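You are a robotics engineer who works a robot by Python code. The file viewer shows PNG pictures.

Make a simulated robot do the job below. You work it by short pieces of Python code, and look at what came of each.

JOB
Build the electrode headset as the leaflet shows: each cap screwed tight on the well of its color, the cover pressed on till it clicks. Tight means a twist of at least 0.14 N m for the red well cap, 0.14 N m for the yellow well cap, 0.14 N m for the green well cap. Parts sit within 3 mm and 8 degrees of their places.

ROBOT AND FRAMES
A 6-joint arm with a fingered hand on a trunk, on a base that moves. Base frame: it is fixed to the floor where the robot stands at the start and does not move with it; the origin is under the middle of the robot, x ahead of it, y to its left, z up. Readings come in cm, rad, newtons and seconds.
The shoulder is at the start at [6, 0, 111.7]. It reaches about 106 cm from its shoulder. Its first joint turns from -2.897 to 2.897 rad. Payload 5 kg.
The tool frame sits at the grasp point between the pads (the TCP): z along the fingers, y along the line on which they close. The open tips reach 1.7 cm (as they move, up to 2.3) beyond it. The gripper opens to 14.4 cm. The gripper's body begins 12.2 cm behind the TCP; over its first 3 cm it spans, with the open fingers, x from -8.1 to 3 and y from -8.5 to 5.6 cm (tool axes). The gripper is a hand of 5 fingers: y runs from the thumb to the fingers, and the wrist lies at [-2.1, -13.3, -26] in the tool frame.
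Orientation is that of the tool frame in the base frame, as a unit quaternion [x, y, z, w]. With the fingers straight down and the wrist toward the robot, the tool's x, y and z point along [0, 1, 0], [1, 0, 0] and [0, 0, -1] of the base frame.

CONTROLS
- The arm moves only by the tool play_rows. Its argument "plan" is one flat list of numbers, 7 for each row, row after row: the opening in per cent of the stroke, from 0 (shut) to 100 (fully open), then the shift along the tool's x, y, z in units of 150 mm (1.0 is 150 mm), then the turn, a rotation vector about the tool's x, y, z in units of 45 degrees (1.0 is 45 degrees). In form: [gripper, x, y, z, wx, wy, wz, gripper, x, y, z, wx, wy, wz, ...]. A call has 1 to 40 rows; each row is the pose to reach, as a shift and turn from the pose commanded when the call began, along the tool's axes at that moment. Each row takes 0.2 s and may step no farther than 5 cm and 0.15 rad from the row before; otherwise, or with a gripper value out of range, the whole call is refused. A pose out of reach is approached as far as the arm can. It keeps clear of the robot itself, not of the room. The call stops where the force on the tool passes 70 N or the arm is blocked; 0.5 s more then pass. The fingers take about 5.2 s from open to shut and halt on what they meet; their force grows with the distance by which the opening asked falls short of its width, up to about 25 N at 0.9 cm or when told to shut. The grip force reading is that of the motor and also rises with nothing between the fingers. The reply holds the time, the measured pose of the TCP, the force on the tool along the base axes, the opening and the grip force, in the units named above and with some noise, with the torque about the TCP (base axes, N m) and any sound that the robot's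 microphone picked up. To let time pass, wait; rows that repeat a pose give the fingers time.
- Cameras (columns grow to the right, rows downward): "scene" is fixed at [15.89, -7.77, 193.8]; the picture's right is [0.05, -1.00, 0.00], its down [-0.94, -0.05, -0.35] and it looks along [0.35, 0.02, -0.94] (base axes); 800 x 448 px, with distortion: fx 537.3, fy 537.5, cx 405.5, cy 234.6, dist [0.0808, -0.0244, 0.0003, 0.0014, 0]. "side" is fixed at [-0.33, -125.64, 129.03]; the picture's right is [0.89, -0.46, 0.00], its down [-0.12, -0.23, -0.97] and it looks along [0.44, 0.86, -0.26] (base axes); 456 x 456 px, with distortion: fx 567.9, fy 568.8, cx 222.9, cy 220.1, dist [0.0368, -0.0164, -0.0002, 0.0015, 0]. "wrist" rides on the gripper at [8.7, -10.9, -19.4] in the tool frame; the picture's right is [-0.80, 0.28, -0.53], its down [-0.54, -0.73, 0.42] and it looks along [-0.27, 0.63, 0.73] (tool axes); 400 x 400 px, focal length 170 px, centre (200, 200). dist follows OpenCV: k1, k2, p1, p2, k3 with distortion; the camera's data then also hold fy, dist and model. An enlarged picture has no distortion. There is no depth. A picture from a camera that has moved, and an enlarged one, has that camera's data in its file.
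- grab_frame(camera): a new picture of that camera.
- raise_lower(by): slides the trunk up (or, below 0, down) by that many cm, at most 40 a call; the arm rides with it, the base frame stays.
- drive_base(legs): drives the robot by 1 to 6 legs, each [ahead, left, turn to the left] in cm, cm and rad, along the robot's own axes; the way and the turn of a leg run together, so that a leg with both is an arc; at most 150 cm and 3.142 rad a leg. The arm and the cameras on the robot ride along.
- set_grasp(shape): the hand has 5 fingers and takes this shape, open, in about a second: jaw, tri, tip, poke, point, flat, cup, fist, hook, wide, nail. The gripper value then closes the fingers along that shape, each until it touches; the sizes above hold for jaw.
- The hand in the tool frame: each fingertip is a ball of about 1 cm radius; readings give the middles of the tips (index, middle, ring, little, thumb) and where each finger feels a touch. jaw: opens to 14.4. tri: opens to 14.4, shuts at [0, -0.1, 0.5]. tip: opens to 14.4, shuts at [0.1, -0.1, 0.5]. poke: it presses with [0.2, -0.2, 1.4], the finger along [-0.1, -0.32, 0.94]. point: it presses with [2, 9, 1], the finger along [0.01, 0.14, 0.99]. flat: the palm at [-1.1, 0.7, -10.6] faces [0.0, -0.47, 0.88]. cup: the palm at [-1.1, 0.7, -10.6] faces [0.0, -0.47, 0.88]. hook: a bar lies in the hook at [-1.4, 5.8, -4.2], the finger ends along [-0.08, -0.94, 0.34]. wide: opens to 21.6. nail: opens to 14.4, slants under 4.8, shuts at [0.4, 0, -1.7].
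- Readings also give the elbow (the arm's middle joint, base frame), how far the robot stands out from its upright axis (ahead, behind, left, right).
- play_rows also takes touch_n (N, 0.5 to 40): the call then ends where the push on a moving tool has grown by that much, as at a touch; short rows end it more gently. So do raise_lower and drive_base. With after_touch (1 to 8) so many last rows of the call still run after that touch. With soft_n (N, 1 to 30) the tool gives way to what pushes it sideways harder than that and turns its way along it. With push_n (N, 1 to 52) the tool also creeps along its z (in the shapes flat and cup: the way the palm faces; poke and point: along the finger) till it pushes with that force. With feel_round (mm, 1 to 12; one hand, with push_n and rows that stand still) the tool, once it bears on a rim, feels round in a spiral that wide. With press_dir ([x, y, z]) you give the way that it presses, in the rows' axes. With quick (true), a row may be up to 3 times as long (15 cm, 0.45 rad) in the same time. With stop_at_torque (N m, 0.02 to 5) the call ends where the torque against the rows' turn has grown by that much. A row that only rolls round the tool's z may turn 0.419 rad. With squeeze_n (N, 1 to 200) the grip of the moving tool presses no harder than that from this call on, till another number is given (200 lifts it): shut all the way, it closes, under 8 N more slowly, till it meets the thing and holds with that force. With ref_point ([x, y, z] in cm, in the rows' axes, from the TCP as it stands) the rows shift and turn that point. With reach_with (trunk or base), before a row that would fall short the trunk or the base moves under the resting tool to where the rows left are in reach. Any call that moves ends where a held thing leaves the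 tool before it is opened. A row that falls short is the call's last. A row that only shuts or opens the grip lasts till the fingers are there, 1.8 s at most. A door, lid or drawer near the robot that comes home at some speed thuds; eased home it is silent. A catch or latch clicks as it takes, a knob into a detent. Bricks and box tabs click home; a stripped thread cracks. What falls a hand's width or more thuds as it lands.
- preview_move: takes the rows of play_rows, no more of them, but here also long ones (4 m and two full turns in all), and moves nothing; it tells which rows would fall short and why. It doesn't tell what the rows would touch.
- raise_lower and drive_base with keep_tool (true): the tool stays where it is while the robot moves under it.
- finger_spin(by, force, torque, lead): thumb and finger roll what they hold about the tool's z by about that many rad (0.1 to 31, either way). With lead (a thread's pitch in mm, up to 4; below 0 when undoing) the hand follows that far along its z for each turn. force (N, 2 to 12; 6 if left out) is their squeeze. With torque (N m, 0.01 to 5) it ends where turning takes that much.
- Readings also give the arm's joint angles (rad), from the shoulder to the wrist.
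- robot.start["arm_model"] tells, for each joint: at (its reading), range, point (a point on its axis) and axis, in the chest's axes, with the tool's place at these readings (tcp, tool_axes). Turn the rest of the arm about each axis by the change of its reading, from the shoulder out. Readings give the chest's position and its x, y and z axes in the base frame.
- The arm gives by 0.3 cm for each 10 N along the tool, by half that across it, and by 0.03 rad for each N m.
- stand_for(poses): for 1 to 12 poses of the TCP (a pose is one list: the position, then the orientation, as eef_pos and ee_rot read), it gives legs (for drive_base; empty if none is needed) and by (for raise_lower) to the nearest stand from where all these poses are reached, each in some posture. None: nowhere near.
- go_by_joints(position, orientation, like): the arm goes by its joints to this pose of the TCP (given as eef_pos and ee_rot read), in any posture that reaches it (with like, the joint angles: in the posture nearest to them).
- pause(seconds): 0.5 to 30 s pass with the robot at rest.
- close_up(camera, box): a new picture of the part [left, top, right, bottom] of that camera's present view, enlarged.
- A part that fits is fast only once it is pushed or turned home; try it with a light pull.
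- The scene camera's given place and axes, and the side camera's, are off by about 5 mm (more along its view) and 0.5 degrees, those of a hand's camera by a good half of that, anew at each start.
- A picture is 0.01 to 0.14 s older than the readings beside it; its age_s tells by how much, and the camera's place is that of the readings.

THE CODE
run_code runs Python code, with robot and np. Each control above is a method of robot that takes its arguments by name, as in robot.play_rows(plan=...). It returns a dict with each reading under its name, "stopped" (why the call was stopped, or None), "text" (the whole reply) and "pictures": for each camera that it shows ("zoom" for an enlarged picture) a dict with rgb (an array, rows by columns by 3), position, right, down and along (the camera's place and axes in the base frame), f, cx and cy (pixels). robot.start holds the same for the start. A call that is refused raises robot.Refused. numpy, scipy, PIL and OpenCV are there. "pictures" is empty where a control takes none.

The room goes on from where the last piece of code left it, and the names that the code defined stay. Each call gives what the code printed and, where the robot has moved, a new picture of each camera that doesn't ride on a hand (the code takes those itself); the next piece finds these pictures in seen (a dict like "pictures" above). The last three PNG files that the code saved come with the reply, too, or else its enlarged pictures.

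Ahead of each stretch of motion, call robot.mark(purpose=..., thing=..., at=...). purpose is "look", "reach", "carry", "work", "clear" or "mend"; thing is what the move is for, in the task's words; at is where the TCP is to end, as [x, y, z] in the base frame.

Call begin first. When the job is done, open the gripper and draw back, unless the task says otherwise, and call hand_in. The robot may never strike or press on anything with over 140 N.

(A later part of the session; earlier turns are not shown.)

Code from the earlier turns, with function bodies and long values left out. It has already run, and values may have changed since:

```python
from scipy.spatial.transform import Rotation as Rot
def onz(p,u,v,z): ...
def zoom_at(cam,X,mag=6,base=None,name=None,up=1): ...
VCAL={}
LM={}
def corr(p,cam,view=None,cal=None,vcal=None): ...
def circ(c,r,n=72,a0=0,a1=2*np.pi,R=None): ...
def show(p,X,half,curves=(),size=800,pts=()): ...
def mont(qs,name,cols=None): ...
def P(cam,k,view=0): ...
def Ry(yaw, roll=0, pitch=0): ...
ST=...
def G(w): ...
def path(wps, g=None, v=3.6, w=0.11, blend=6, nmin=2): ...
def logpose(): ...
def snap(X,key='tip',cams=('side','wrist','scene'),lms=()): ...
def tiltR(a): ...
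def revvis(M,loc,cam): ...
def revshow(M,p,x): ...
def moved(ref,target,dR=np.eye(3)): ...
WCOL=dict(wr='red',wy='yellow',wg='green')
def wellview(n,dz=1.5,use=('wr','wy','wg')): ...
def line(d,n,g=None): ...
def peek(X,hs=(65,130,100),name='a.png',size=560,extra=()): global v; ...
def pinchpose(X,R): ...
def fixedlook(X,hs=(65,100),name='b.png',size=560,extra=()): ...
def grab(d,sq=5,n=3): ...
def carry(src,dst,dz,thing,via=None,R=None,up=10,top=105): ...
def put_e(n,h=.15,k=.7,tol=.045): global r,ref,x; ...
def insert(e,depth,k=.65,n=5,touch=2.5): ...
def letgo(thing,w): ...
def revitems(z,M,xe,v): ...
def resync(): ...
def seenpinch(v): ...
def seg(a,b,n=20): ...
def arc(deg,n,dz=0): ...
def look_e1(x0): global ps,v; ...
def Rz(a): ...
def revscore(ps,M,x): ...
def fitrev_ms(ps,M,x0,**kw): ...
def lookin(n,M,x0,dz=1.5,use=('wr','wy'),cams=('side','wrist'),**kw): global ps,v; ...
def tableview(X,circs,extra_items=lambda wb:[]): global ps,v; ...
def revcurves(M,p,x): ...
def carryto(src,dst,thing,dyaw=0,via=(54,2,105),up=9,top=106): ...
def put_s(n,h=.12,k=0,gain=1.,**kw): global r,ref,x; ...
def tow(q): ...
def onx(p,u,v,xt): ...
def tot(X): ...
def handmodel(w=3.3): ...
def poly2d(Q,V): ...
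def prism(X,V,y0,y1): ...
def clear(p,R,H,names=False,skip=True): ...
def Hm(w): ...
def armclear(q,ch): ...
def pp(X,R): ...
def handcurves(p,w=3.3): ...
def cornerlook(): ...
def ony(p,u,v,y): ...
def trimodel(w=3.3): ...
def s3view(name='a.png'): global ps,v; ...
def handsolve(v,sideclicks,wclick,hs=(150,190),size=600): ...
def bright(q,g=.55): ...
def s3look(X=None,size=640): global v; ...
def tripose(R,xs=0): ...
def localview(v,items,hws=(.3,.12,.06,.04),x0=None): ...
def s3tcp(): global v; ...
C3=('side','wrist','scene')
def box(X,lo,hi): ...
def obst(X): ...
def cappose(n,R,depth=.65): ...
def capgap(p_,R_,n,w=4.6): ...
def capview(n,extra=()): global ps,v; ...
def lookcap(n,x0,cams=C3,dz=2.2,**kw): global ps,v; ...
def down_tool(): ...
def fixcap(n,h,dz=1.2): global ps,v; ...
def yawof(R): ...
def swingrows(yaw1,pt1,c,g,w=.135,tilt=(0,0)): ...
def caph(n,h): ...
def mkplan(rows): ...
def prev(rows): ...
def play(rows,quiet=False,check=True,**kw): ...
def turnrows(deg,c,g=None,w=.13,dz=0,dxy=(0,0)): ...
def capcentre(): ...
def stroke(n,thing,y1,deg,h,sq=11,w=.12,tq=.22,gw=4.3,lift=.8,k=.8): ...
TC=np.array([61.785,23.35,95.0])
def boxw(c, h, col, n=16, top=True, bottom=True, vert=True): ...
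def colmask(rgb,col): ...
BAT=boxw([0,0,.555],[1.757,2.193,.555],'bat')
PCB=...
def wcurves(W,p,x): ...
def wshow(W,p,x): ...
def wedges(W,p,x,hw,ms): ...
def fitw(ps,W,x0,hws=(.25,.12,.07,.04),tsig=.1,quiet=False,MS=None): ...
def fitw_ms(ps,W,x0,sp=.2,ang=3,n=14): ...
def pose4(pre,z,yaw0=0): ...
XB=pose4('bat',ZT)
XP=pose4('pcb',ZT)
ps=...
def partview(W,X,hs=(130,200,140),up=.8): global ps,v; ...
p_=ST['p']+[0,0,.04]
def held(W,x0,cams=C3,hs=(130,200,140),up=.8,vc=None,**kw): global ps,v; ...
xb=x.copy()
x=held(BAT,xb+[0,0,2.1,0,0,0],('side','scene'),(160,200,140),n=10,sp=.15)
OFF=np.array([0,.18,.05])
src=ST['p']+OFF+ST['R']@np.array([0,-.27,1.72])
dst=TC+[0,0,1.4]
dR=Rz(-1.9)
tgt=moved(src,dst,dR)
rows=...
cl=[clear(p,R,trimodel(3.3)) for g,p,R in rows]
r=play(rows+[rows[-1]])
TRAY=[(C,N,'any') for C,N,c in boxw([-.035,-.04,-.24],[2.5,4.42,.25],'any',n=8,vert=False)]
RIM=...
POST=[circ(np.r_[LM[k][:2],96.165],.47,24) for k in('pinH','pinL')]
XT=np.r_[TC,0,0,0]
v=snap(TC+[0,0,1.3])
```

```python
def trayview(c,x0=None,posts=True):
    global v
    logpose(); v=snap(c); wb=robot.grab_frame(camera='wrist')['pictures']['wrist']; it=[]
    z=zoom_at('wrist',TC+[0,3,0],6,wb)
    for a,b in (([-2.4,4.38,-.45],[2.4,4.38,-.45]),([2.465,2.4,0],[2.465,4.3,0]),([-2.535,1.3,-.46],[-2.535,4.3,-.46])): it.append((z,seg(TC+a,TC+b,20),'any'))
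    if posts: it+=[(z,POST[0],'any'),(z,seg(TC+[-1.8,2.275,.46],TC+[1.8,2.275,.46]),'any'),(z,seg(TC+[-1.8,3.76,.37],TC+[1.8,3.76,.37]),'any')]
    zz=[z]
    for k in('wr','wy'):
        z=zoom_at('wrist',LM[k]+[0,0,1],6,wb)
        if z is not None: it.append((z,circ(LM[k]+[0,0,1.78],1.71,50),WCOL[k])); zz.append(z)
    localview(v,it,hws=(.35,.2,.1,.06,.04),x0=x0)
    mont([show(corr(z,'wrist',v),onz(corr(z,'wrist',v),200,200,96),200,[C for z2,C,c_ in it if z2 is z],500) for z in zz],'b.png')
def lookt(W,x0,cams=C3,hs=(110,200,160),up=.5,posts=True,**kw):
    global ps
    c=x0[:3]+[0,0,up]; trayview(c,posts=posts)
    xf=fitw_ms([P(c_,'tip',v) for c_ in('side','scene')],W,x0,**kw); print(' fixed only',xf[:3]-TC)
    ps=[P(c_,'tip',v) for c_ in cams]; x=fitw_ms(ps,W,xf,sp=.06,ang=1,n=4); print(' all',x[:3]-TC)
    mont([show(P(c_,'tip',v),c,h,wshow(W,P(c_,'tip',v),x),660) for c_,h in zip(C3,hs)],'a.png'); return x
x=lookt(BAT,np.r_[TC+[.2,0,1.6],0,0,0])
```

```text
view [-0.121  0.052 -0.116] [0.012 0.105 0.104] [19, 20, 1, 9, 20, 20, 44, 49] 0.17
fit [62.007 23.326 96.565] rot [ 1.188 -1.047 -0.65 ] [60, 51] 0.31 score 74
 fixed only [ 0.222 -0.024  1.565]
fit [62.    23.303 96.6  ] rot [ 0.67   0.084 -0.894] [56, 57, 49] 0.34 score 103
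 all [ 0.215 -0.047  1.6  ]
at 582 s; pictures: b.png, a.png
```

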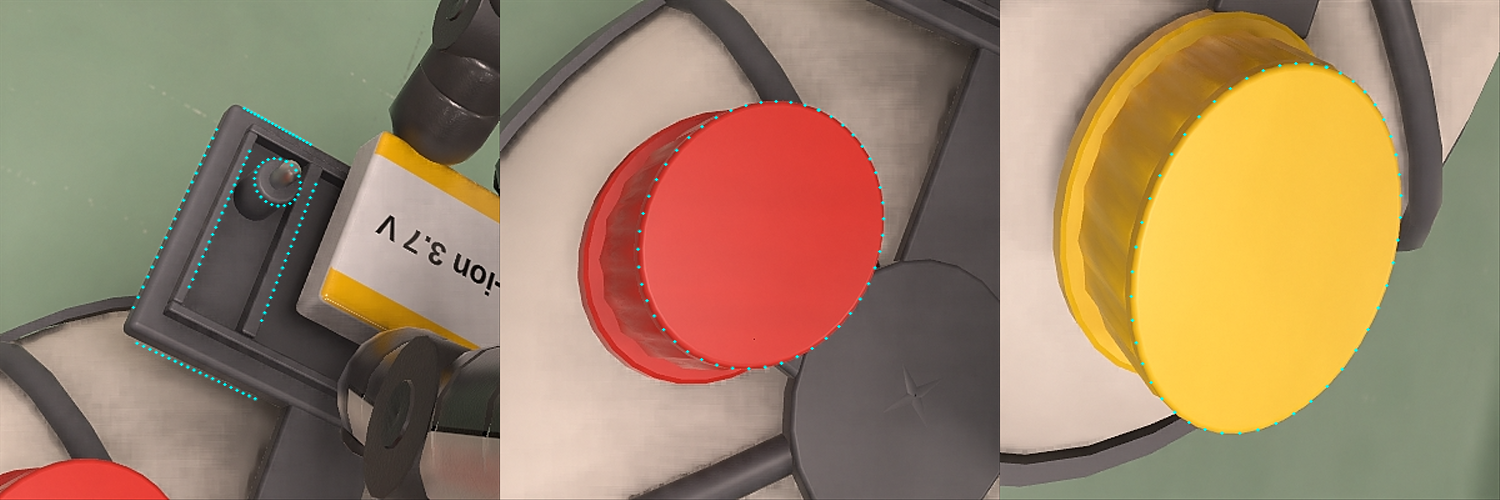

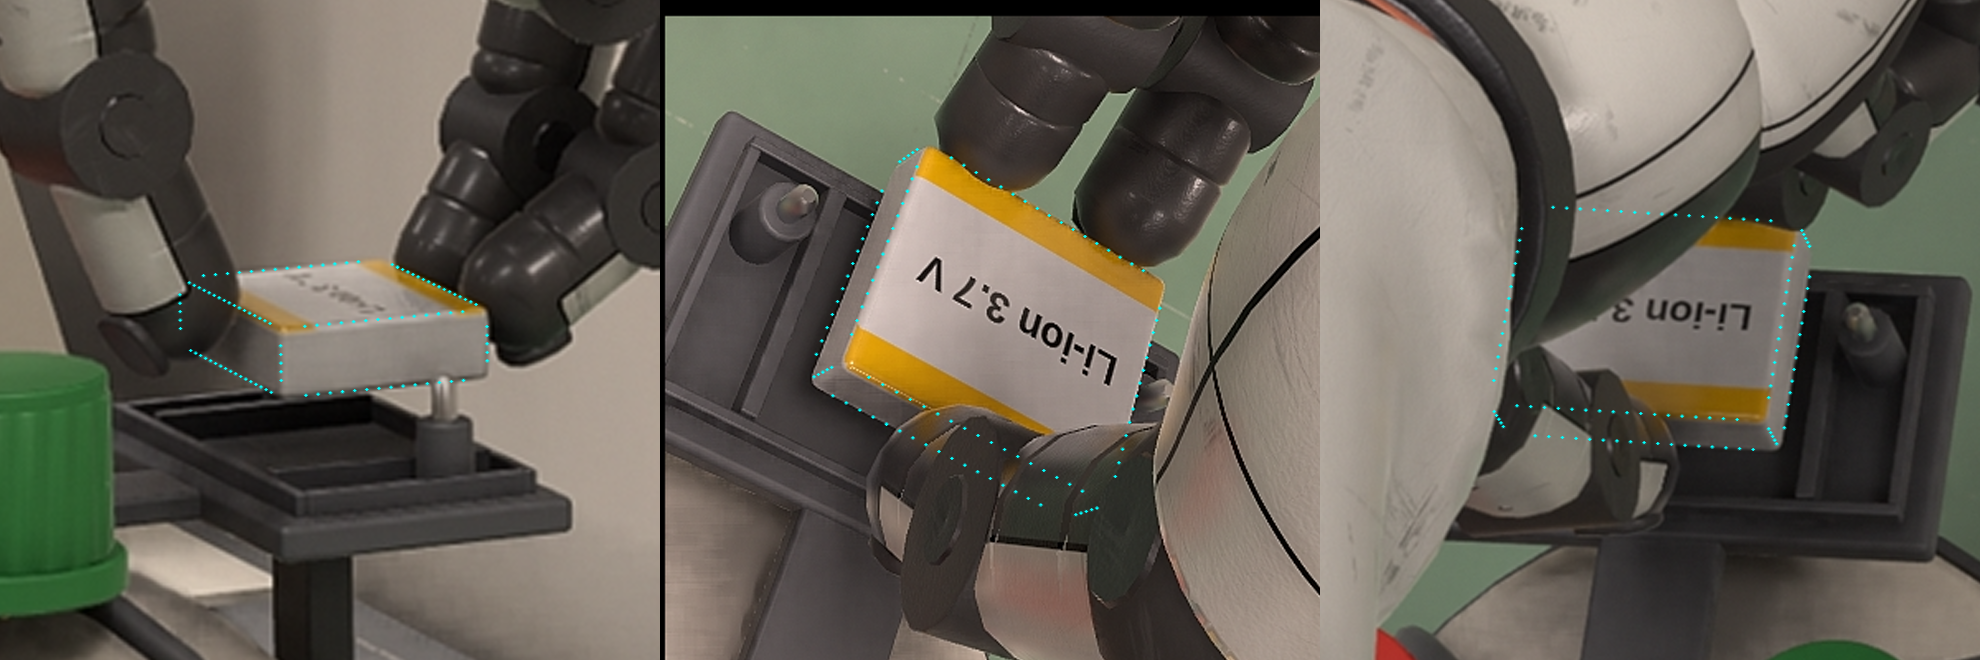

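```python
def trim(x,goal,k=.75,kr=.9,tilt=False,v=.6):
    d=np.array(goal)-x[:3]; d[:2]*=k; rv=-x[3:]*kr*([1,1,1] if tilt else [0,0,1])
    tgt=moved(x[:3],x[:3]+d,Rot.from_rotvec(rv).as_matrix())
    play(path([tgt],v=v,w=.04,nmin=3)); return np.r_[x[:3]+d,x[3:]+rv]
x=lookt(BAT,trim(x,TC+[0,0,.72]),sp=.1,ang=1.5,n=8)
```

```text
t 582.9 pos [62.26, 23.08, 97.58] q [0.719, 0.695, 0.0, -0.006] F [-0.8, 0.3, -0.8] T [0.01, -0.01, -0.01] w 3.15 gf 5.3 stopped None
  tips [[1.26, 2.31, 0.63], [0.01, -2.95, 0.44]] q [-0.188, 0.017, 0.0, 1.536, -0.438, 1.126, -0.07] {'touch': [[1.15, 1.52, 0.56], [-1.28, 1.56, 0.62], None, None, [0.05, -2.11, 0.6]], "joints allow a turn about the tool's z of": [1.571, -1.92]}
view [ 0.046  0.095 -0.047] [-0.009  0.15  -0.035] [20, 20, 3, 10, 20, 20, 40, 50] 0.21
fit [61.853 23.278 95.655] rot [ 1.48  -0.95   0.137] [54, 40] 0.26 score 71
 fixed only [ 0.068 -0.072  0.655]
fit [61.839 23.25  95.708] rot [0.125 0.464 0.107] [52, 58, 39] 0.27 score 100
 all [ 0.054 -0.1    0.708]
at 583 s; pictures: scene, side, b.png, a.png
```

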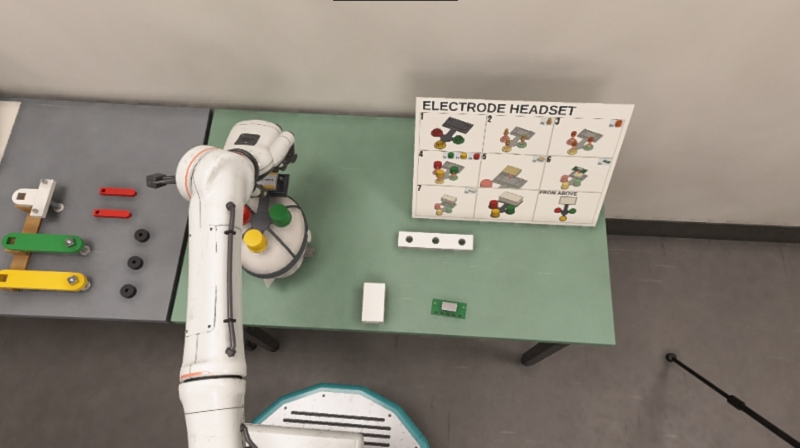

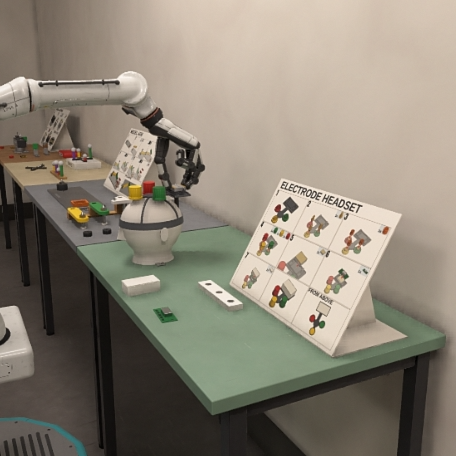

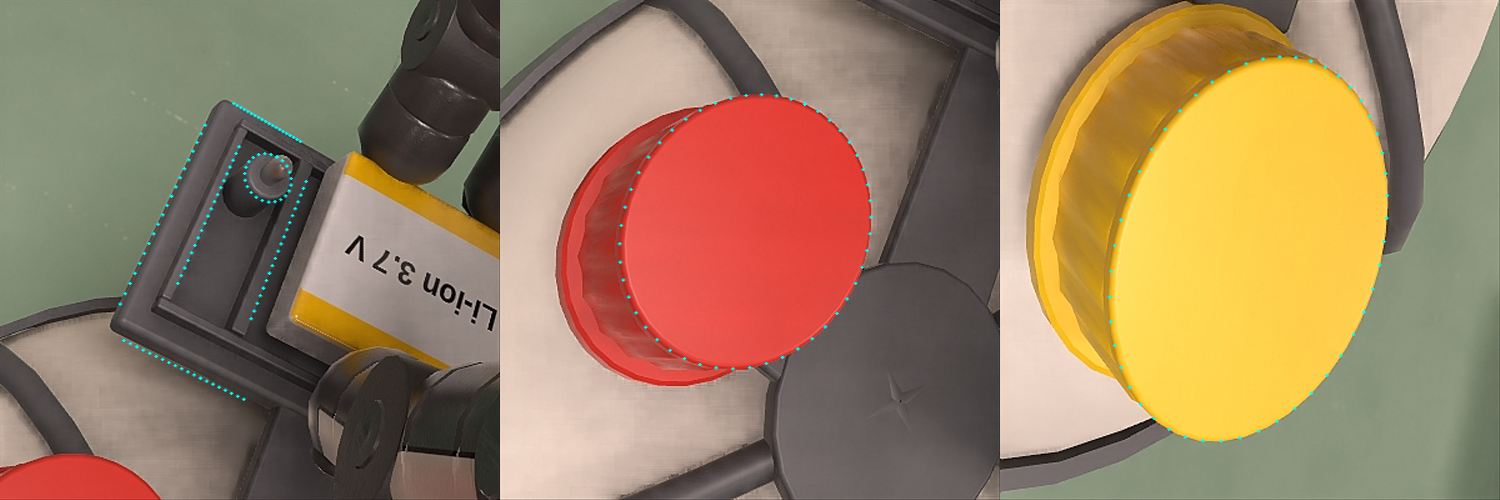

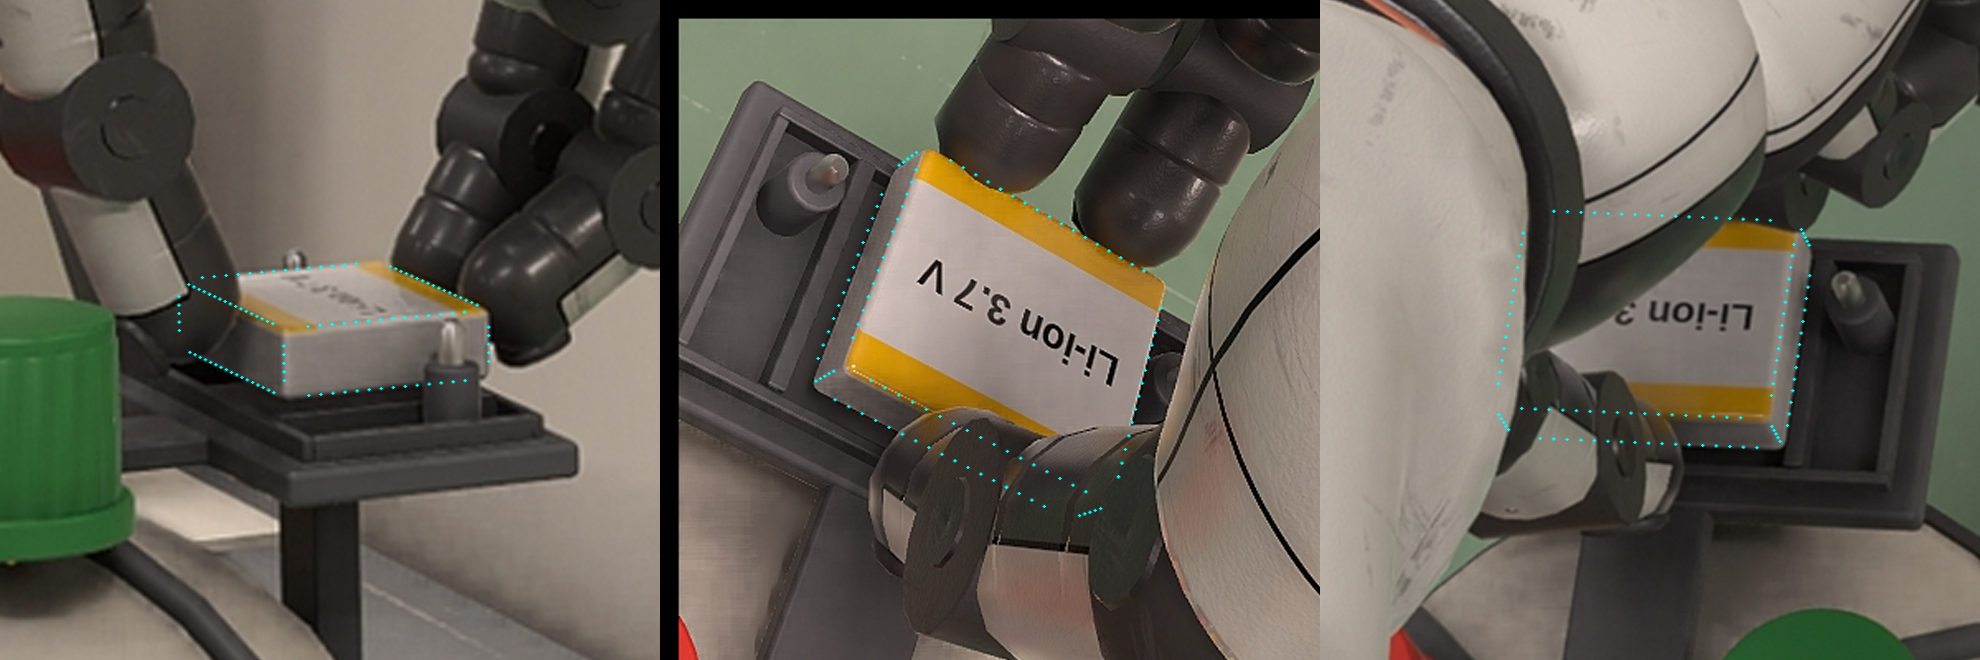

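```python
r=insert(np.array([.055,-.09,0]),.8,k=.75,n=7,touch=2.0)
x=lookt(BAT,np.r_[TC+[0,0,.1],0,0,0],sp=.12,ang=2,n=10)
```

```text
t 584.9 pos [62.09, 23.09, 96.98] q [0.719, 0.695, 0.0, -0.006] F [0.2, -0.6, 0.9] T [-0.02, 0.02, -0.02] w 3.15 gf 5.6 stopped stopped in row 7: the force on the tool changed by as much as was asked; the commanded pose now lies on the row's line, as far along as the tool got
  tips [[1.26, 2.31, 0.63], [0.01, -2.95, 0.44]] q [-0.187, 0.016, 0.0, 1.55, -0.435, 1.114, -0.063] {'touch': [[1.27, 1.51, 0.7], [-1.25, 1.63, 0.59], None, None, [0.03, -2.01, 0.55]], "joints allow a turn about the tool's z of": [1.571, -1.92], 'stopped in row 7': "the force on the tool changed by as much as was asked; the commanded pose now lies on the row's line, as far along as the tool got"}
view [-0.013 -0.039 -0.153] [0.066 0.122 0.023] [20, 20, 10, 6, 20, 20, 43, 50] 0.28
fit [61.845 23.139 95.259] rot [-5.347 -1.349 -1.326] [36, 45] 0.27 score 58
 fixed only [ 0.06  -0.211  0.259]
fit [61.779 23.115 95.277] rot [-5.896 -1.471  0.709] [36, 45, 34] 0.37 score 74
 all [-0.006 -0.235  0.277]
at 585 s; pictures: scene, side, b.png, a.png
```

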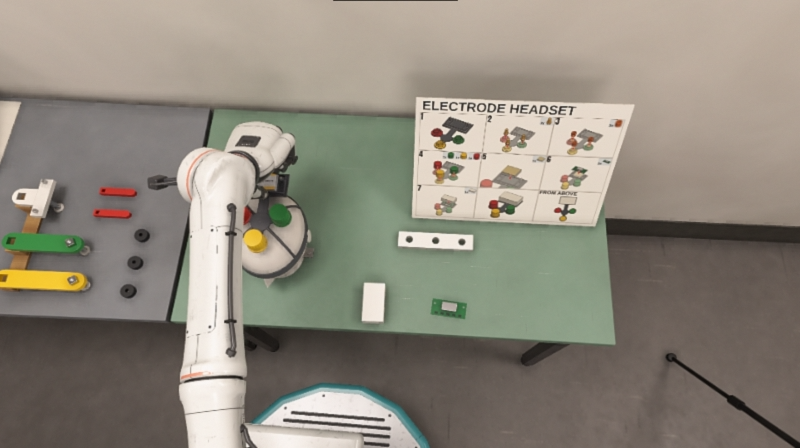

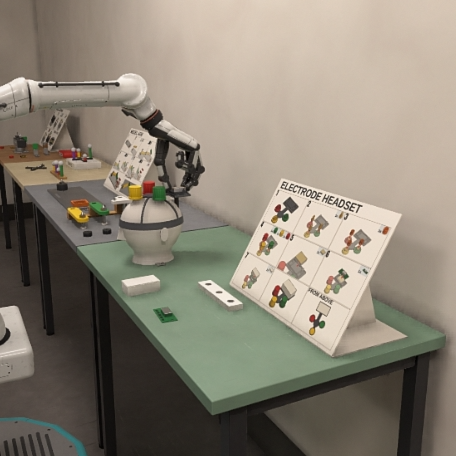

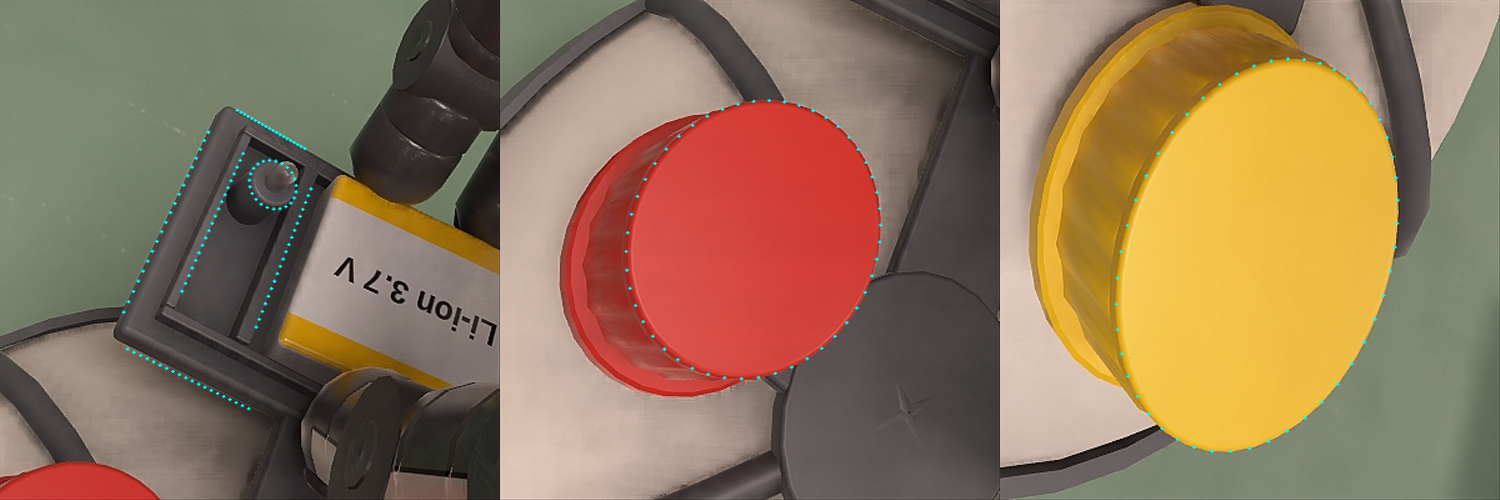

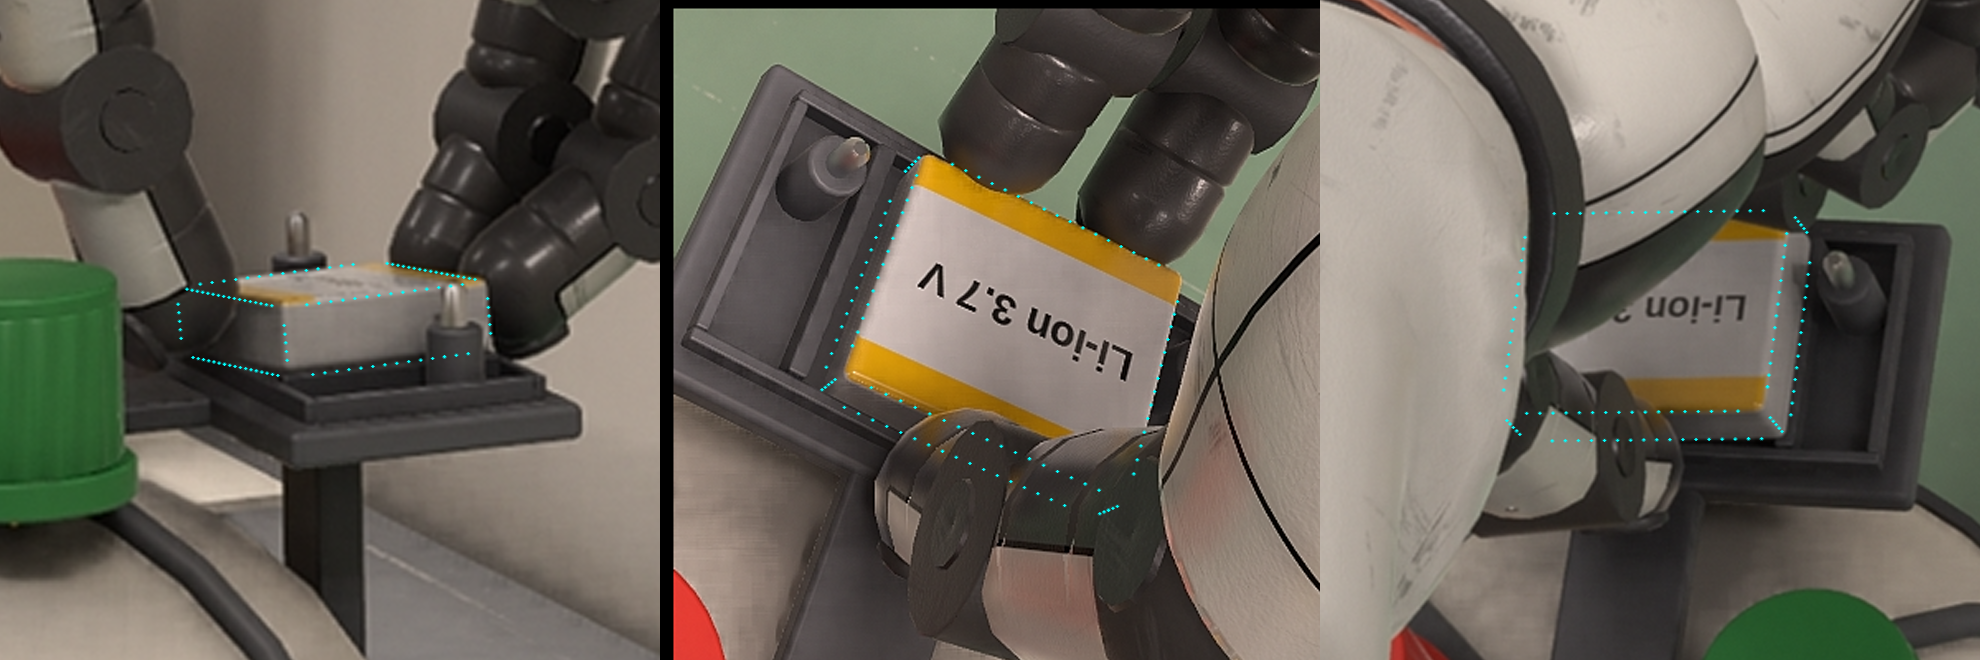

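```python
robot.mark(purpose='mend',thing='battery',at=list(ST['p']+[0,.25,-.2]))
r=play(line([0,.24,.02],3)+[(0,ST['p']+[0,.24,.02],ST['R'])],touch_n=3.0)
x=lookt(BAT,np.r_[TC+[0,0,.25],np.radians([-5,-1,0])],sp=.1,ang=2,n=10)
```

```text
t 585.9 pos [62.17, 23.36, 96.92] q [0.72, 0.694, 0.0, -0.004] F [0.3, -1.6, -0.4] T [-0.03, -0.02, -0.03] w 3.15 gf 5.2 stopped None
  tips [[1.18, 2.24, 0.53], [0.01, -2.95, 0.44]] q [-0.197, 0.012, 0.0, 1.555, -0.443, 1.107, -0.049] {'touch': [[1.2, 1.49, 0.64], [-1.25, 1.61, 0.59], None, None, [0.0, -2.07, 0.61]], "joints allow a turn about the tool's z of": [1.571, -1.92]}
view [-0.051 -0.018  0.002] [0.185 0.103 0.086] [20, 20, 2, 14, 20, 20, 43, 48] 0.32
fit [61.809 23.404 95.238] rot [-4.509 -1.738 -0.313] [43, 50] 0.26 score 66
 fixed only [0.024 0.054 0.238]
fit [61.812 23.38  95.253] rot [-4.81  -2.401  0.742] [42, 47, 45] 0.41 score 81
 all [0.027 0.03  0.253]
at 586 s; pictures: scene, side, b.png, a.png
```

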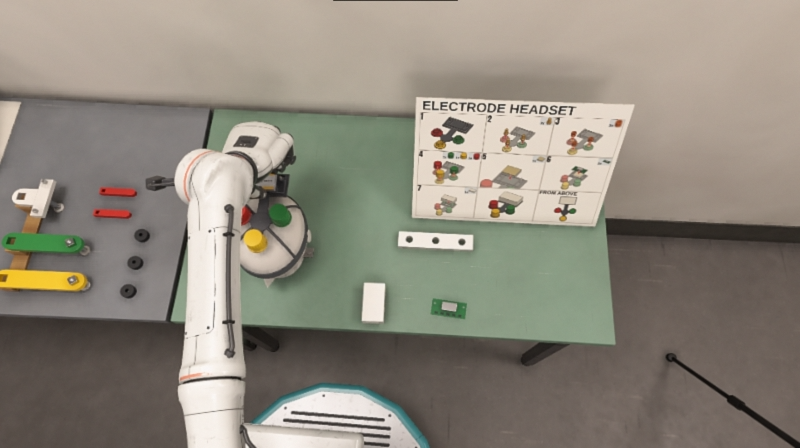

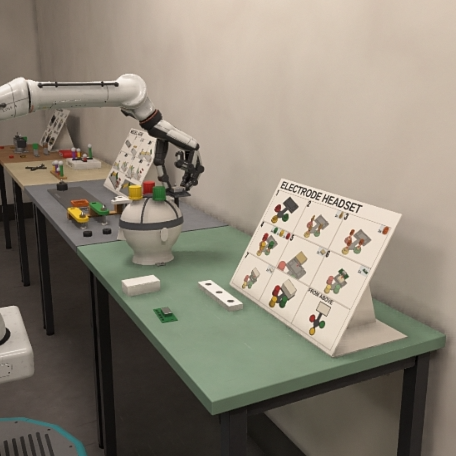

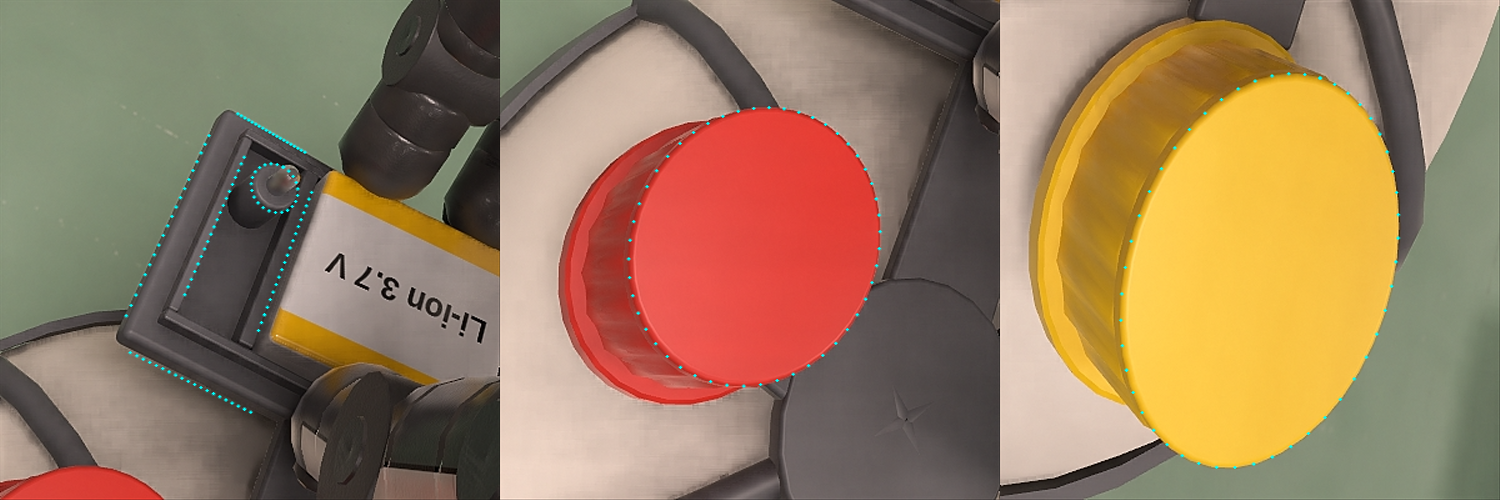

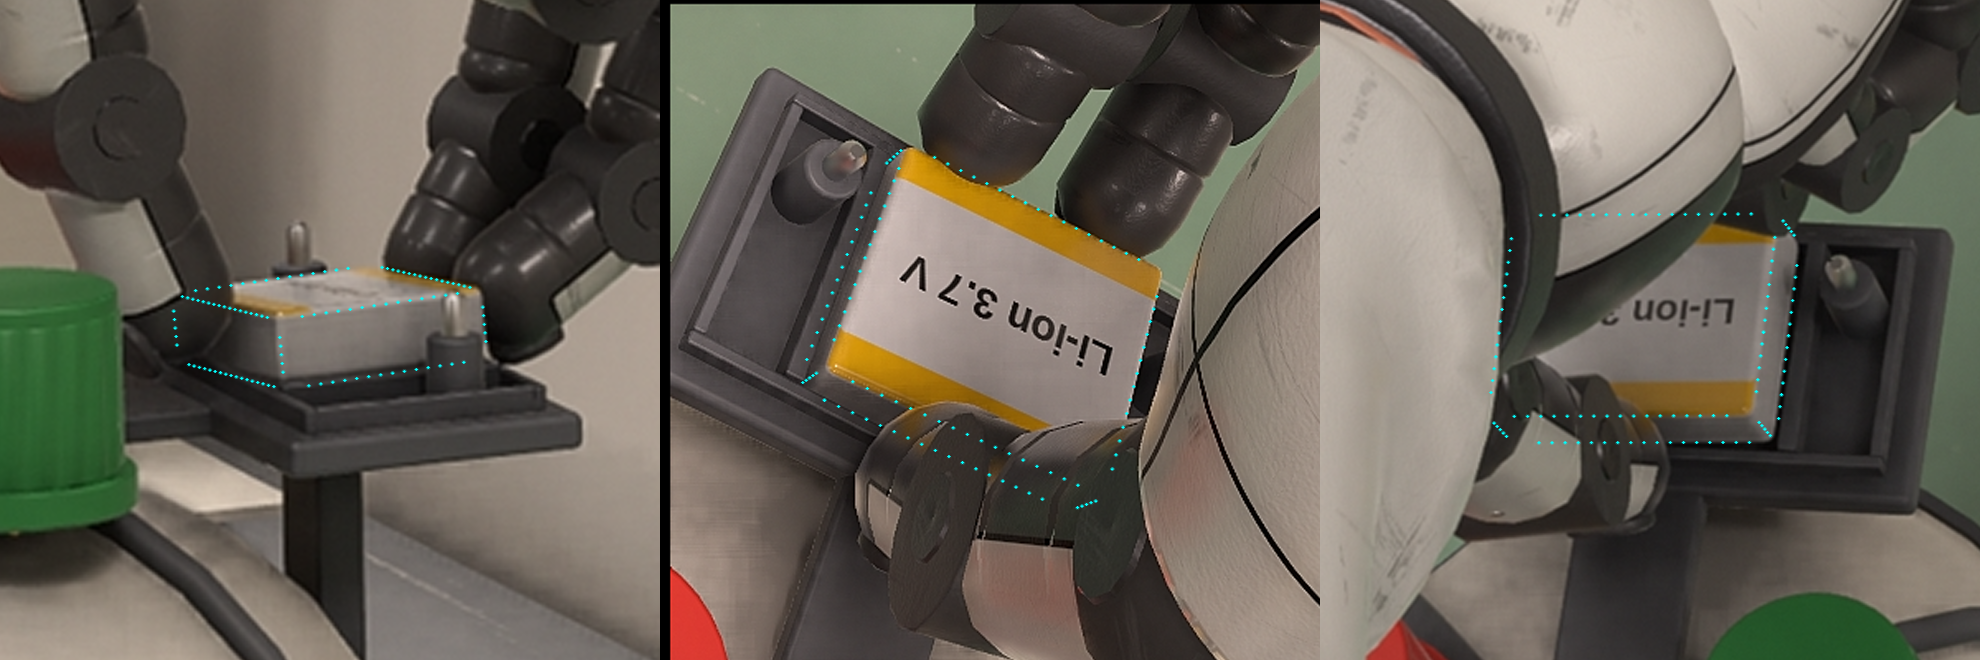

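```python
tgt=moved(x[:3],x[:3]+[0,-.01,-.22],Rot.from_euler('x',3,degrees=True).as_matrix())
r=play(path([tgt],v=.1,w=.02,nmin=4),touch_n=3.0)
x=lookt(BAT,np.r_[TC+[0,0,.06],np.radians([-1,-1,0])],sp=.08,ang=1.5,n=8)
```

```text
t 587.2 pos [62.22, 23.2, 96.66] q [0.719, 0.695, 0.019, -0.02] F [0.1, -1.3, 0.9] T [0.02, 0.01, -0.03] w 3.14 gf 5.5 stopped None
  tips [[1.18, 2.24, 0.53], [0.01, -2.95, 0.44]] q [-0.166, 0.005, 0.0, 1.573, -0.367, 1.079, -0.073] {'touch': [[1.16, 1.53, 0.59], [-1.54, 1.88, 1.19], None, None, [-0.07, -2.11, 0.6]], "joints allow a turn about the tool's z of": [1.745, -1.92]}
view [-0.081 -0.077  0.021] [ 0.006  0.117 -0.014] [20, 20, 5, 9, 20, 19, 44, 50] 0.29
fit [61.768 23.409 95.043] rot [ 0.219 -1.082  1.29 ] [40, 29] 0.23 score 51
 fixed only [-0.017  0.059  0.043]
fit [61.804 23.392 95.044] rot [-0.219 -1.767  0.815] [39, 47, 26] 0.28 score 77
 all [0.019 0.042 0.044]
at 587 s; pictures: scene, side, b.png, a.png
```

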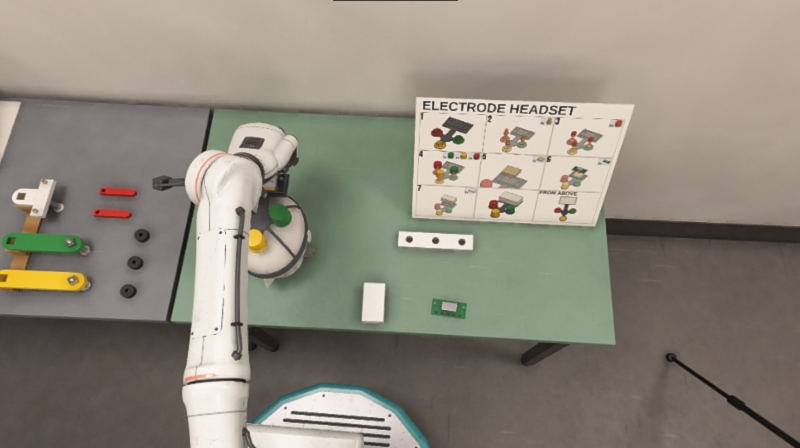

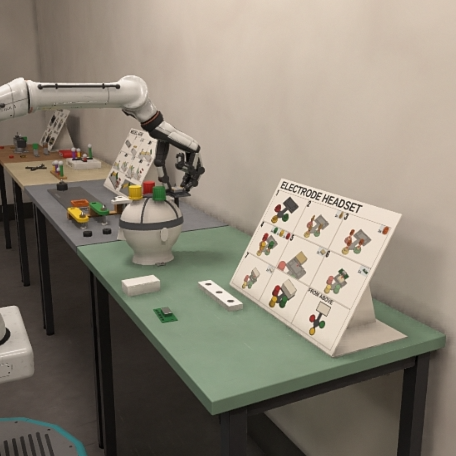

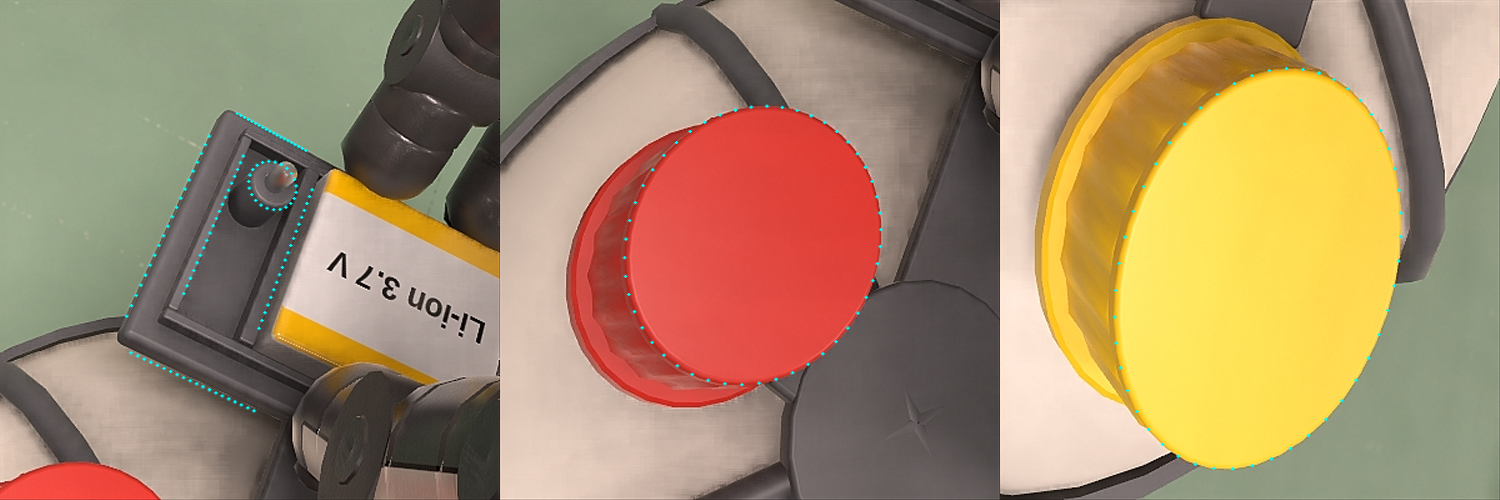

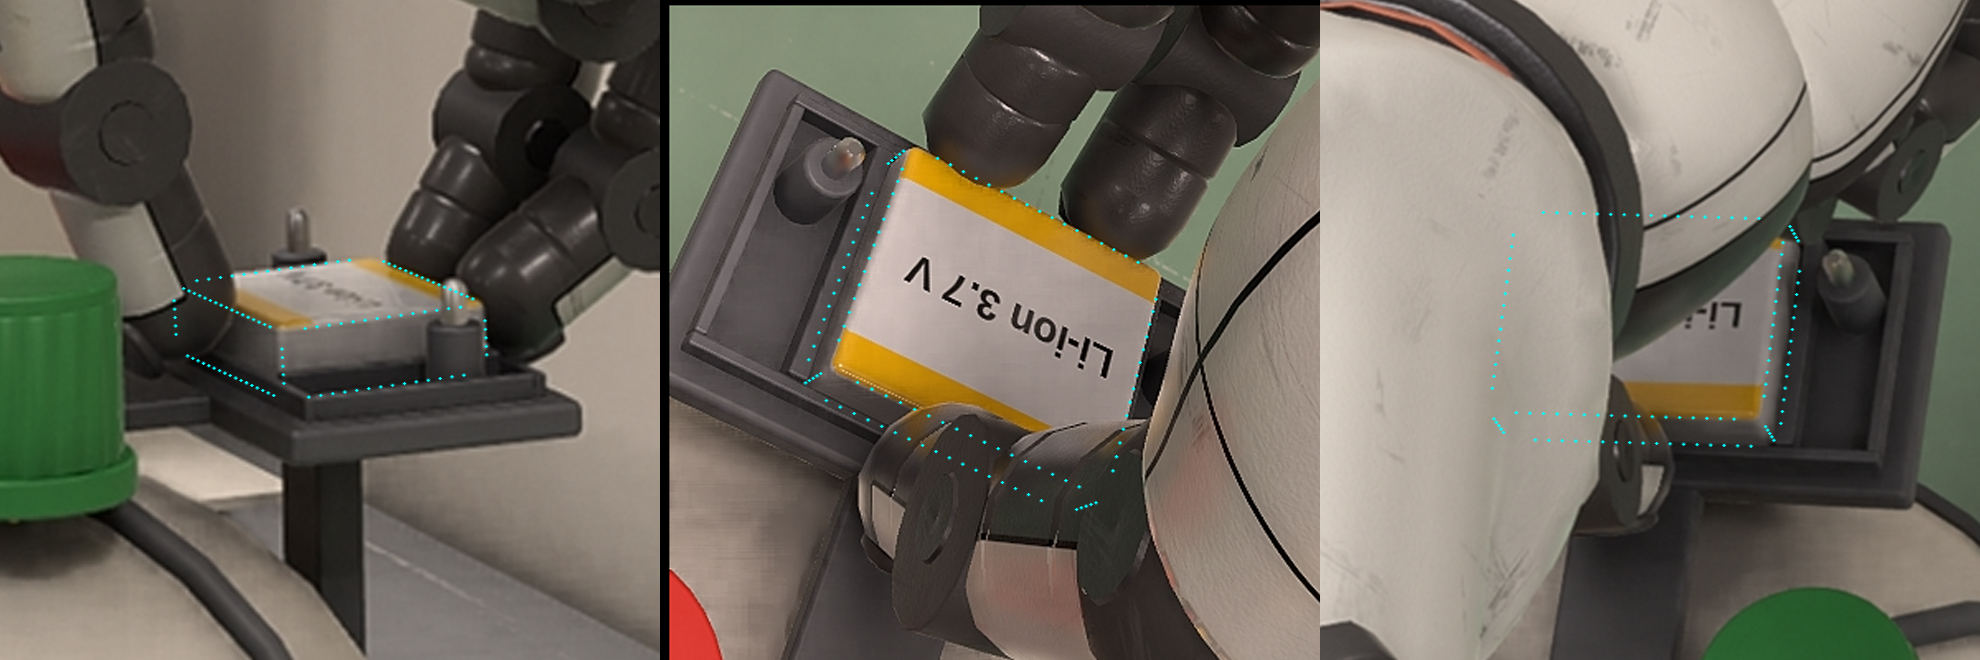

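```python
resync()
RP=Rot.from_rotvec(XP[3:]).as_matrix(); R_=RP@Rot.from_euler('x',2,degrees=True).as_matrix()@Ry(0)
SH=XP[:3]+RP@np.array([.29,0,0]); TP=SH+[0,0,1.95]; TP[:2]-=(R_@np.array([0,-.05,.8]))[:2]
rows=path([(ST['p']+[0,0,8],ST['R']),(np.array([50,-2,102.]),R_),(TP+[0,0,10],R_),(TP-[0,.1,0]+[0,0,1.6],R_)],g=G(4.5),blend=8)
rows=[(G(4.5) if i<5 else G(2.6),p,R) for i,(g,p,R) in enumerate(rows)]
print(len(rows)); t=prev(rows)['text']; cl=[clear(p,R,trimodel(4.5)) for g,p,R in rows]; print(cl); assert t.startswith('every') and min(cl[3:])>2
letgo('battery',4.5)
robot.mark(purpose='reach',thing='board',at=list(TP))
r=play(rows+[rows[-1]]); print(r['fingertips'])
ptcp=partview(PCB,XP,(150,200,150)); print(ptcp,TP-ptcp)
zs=[corr(zoom_at(c,TC),c) for c in('side','scene')]
BATTOP=boxw([0,0,.555],[1.757,2.193,.555],'bat',bottom=False,vert=False)
xb=fitw(zs,BATTOP,np.r_[TC,0,0,0],hws=(.12,.07,.04),tsig=.02)[0]; print(xb[:3]-TC)
mont([show(z,TC+[0,0,.6],h,wshow(BATTOP,z,xb),700) for z,h in zip(zs,(100,150))],'b.png')
```

```text
22
every row is in reach
fingertips at the last pose, as now bent (base frame): [[45.2, -14.2, 79.0], [45.1, -16.7, 78.9], [41.7, -18.9, 88.5], [41.5, -20.6, 89.2], [39.8, -14.8, 79.2]]
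[-2.5, -0.79, 1.83, 3.96, 4.41, 4.08, 4.63, 6.38, 8.88, 9.0, 9.0, 9.0, 9.0, 9.0, 9.0, 9.0, 9.0, 9.0, 9.0, 7.1, 5.7, 5.17]
t 594.3 pos [42.86, -15.31, 79.53] q [0.74, 0.672, 0.012, -0.014] F [0.5, -0.1, -0.1] T [0.0, 0.02, 0.02] w 2.63 gf 0.0 stopped None
  tips [[1.2, 2.26, 0.62], [0.0, -2.42, 0.41]] q [0.857, -0.079, 0.0, 2.086, 0.429, 0.925, -1.421] {"joints allow a turn about the tool's z of": [0.349, -1.396]}
[[1.2, 2.26, 0.62], [-1.26, 2.22, 0.61], [-3.55, -1.05, -7.91], [-5.21, -1.16, -8.82], [0.0, -2.42, 0.41]]
view [-0.061 -0.035  0.115] [ 0.038 -0.056 -0.004] [0, 8, 7, 17, 6, 6, 6, 11, 16, 0] 0.32
[ 42.689 -15.134  79.487] [ 0.013  0.014 -1.527]
fit [61.778 23.397 95.009] rot [-0.124 -1.733 -0.26 ] [55, 62] 0.31 score 87
[-0.007  0.047  0.009]
at 594 s; pictures: scene, side, a.png, b.png
```

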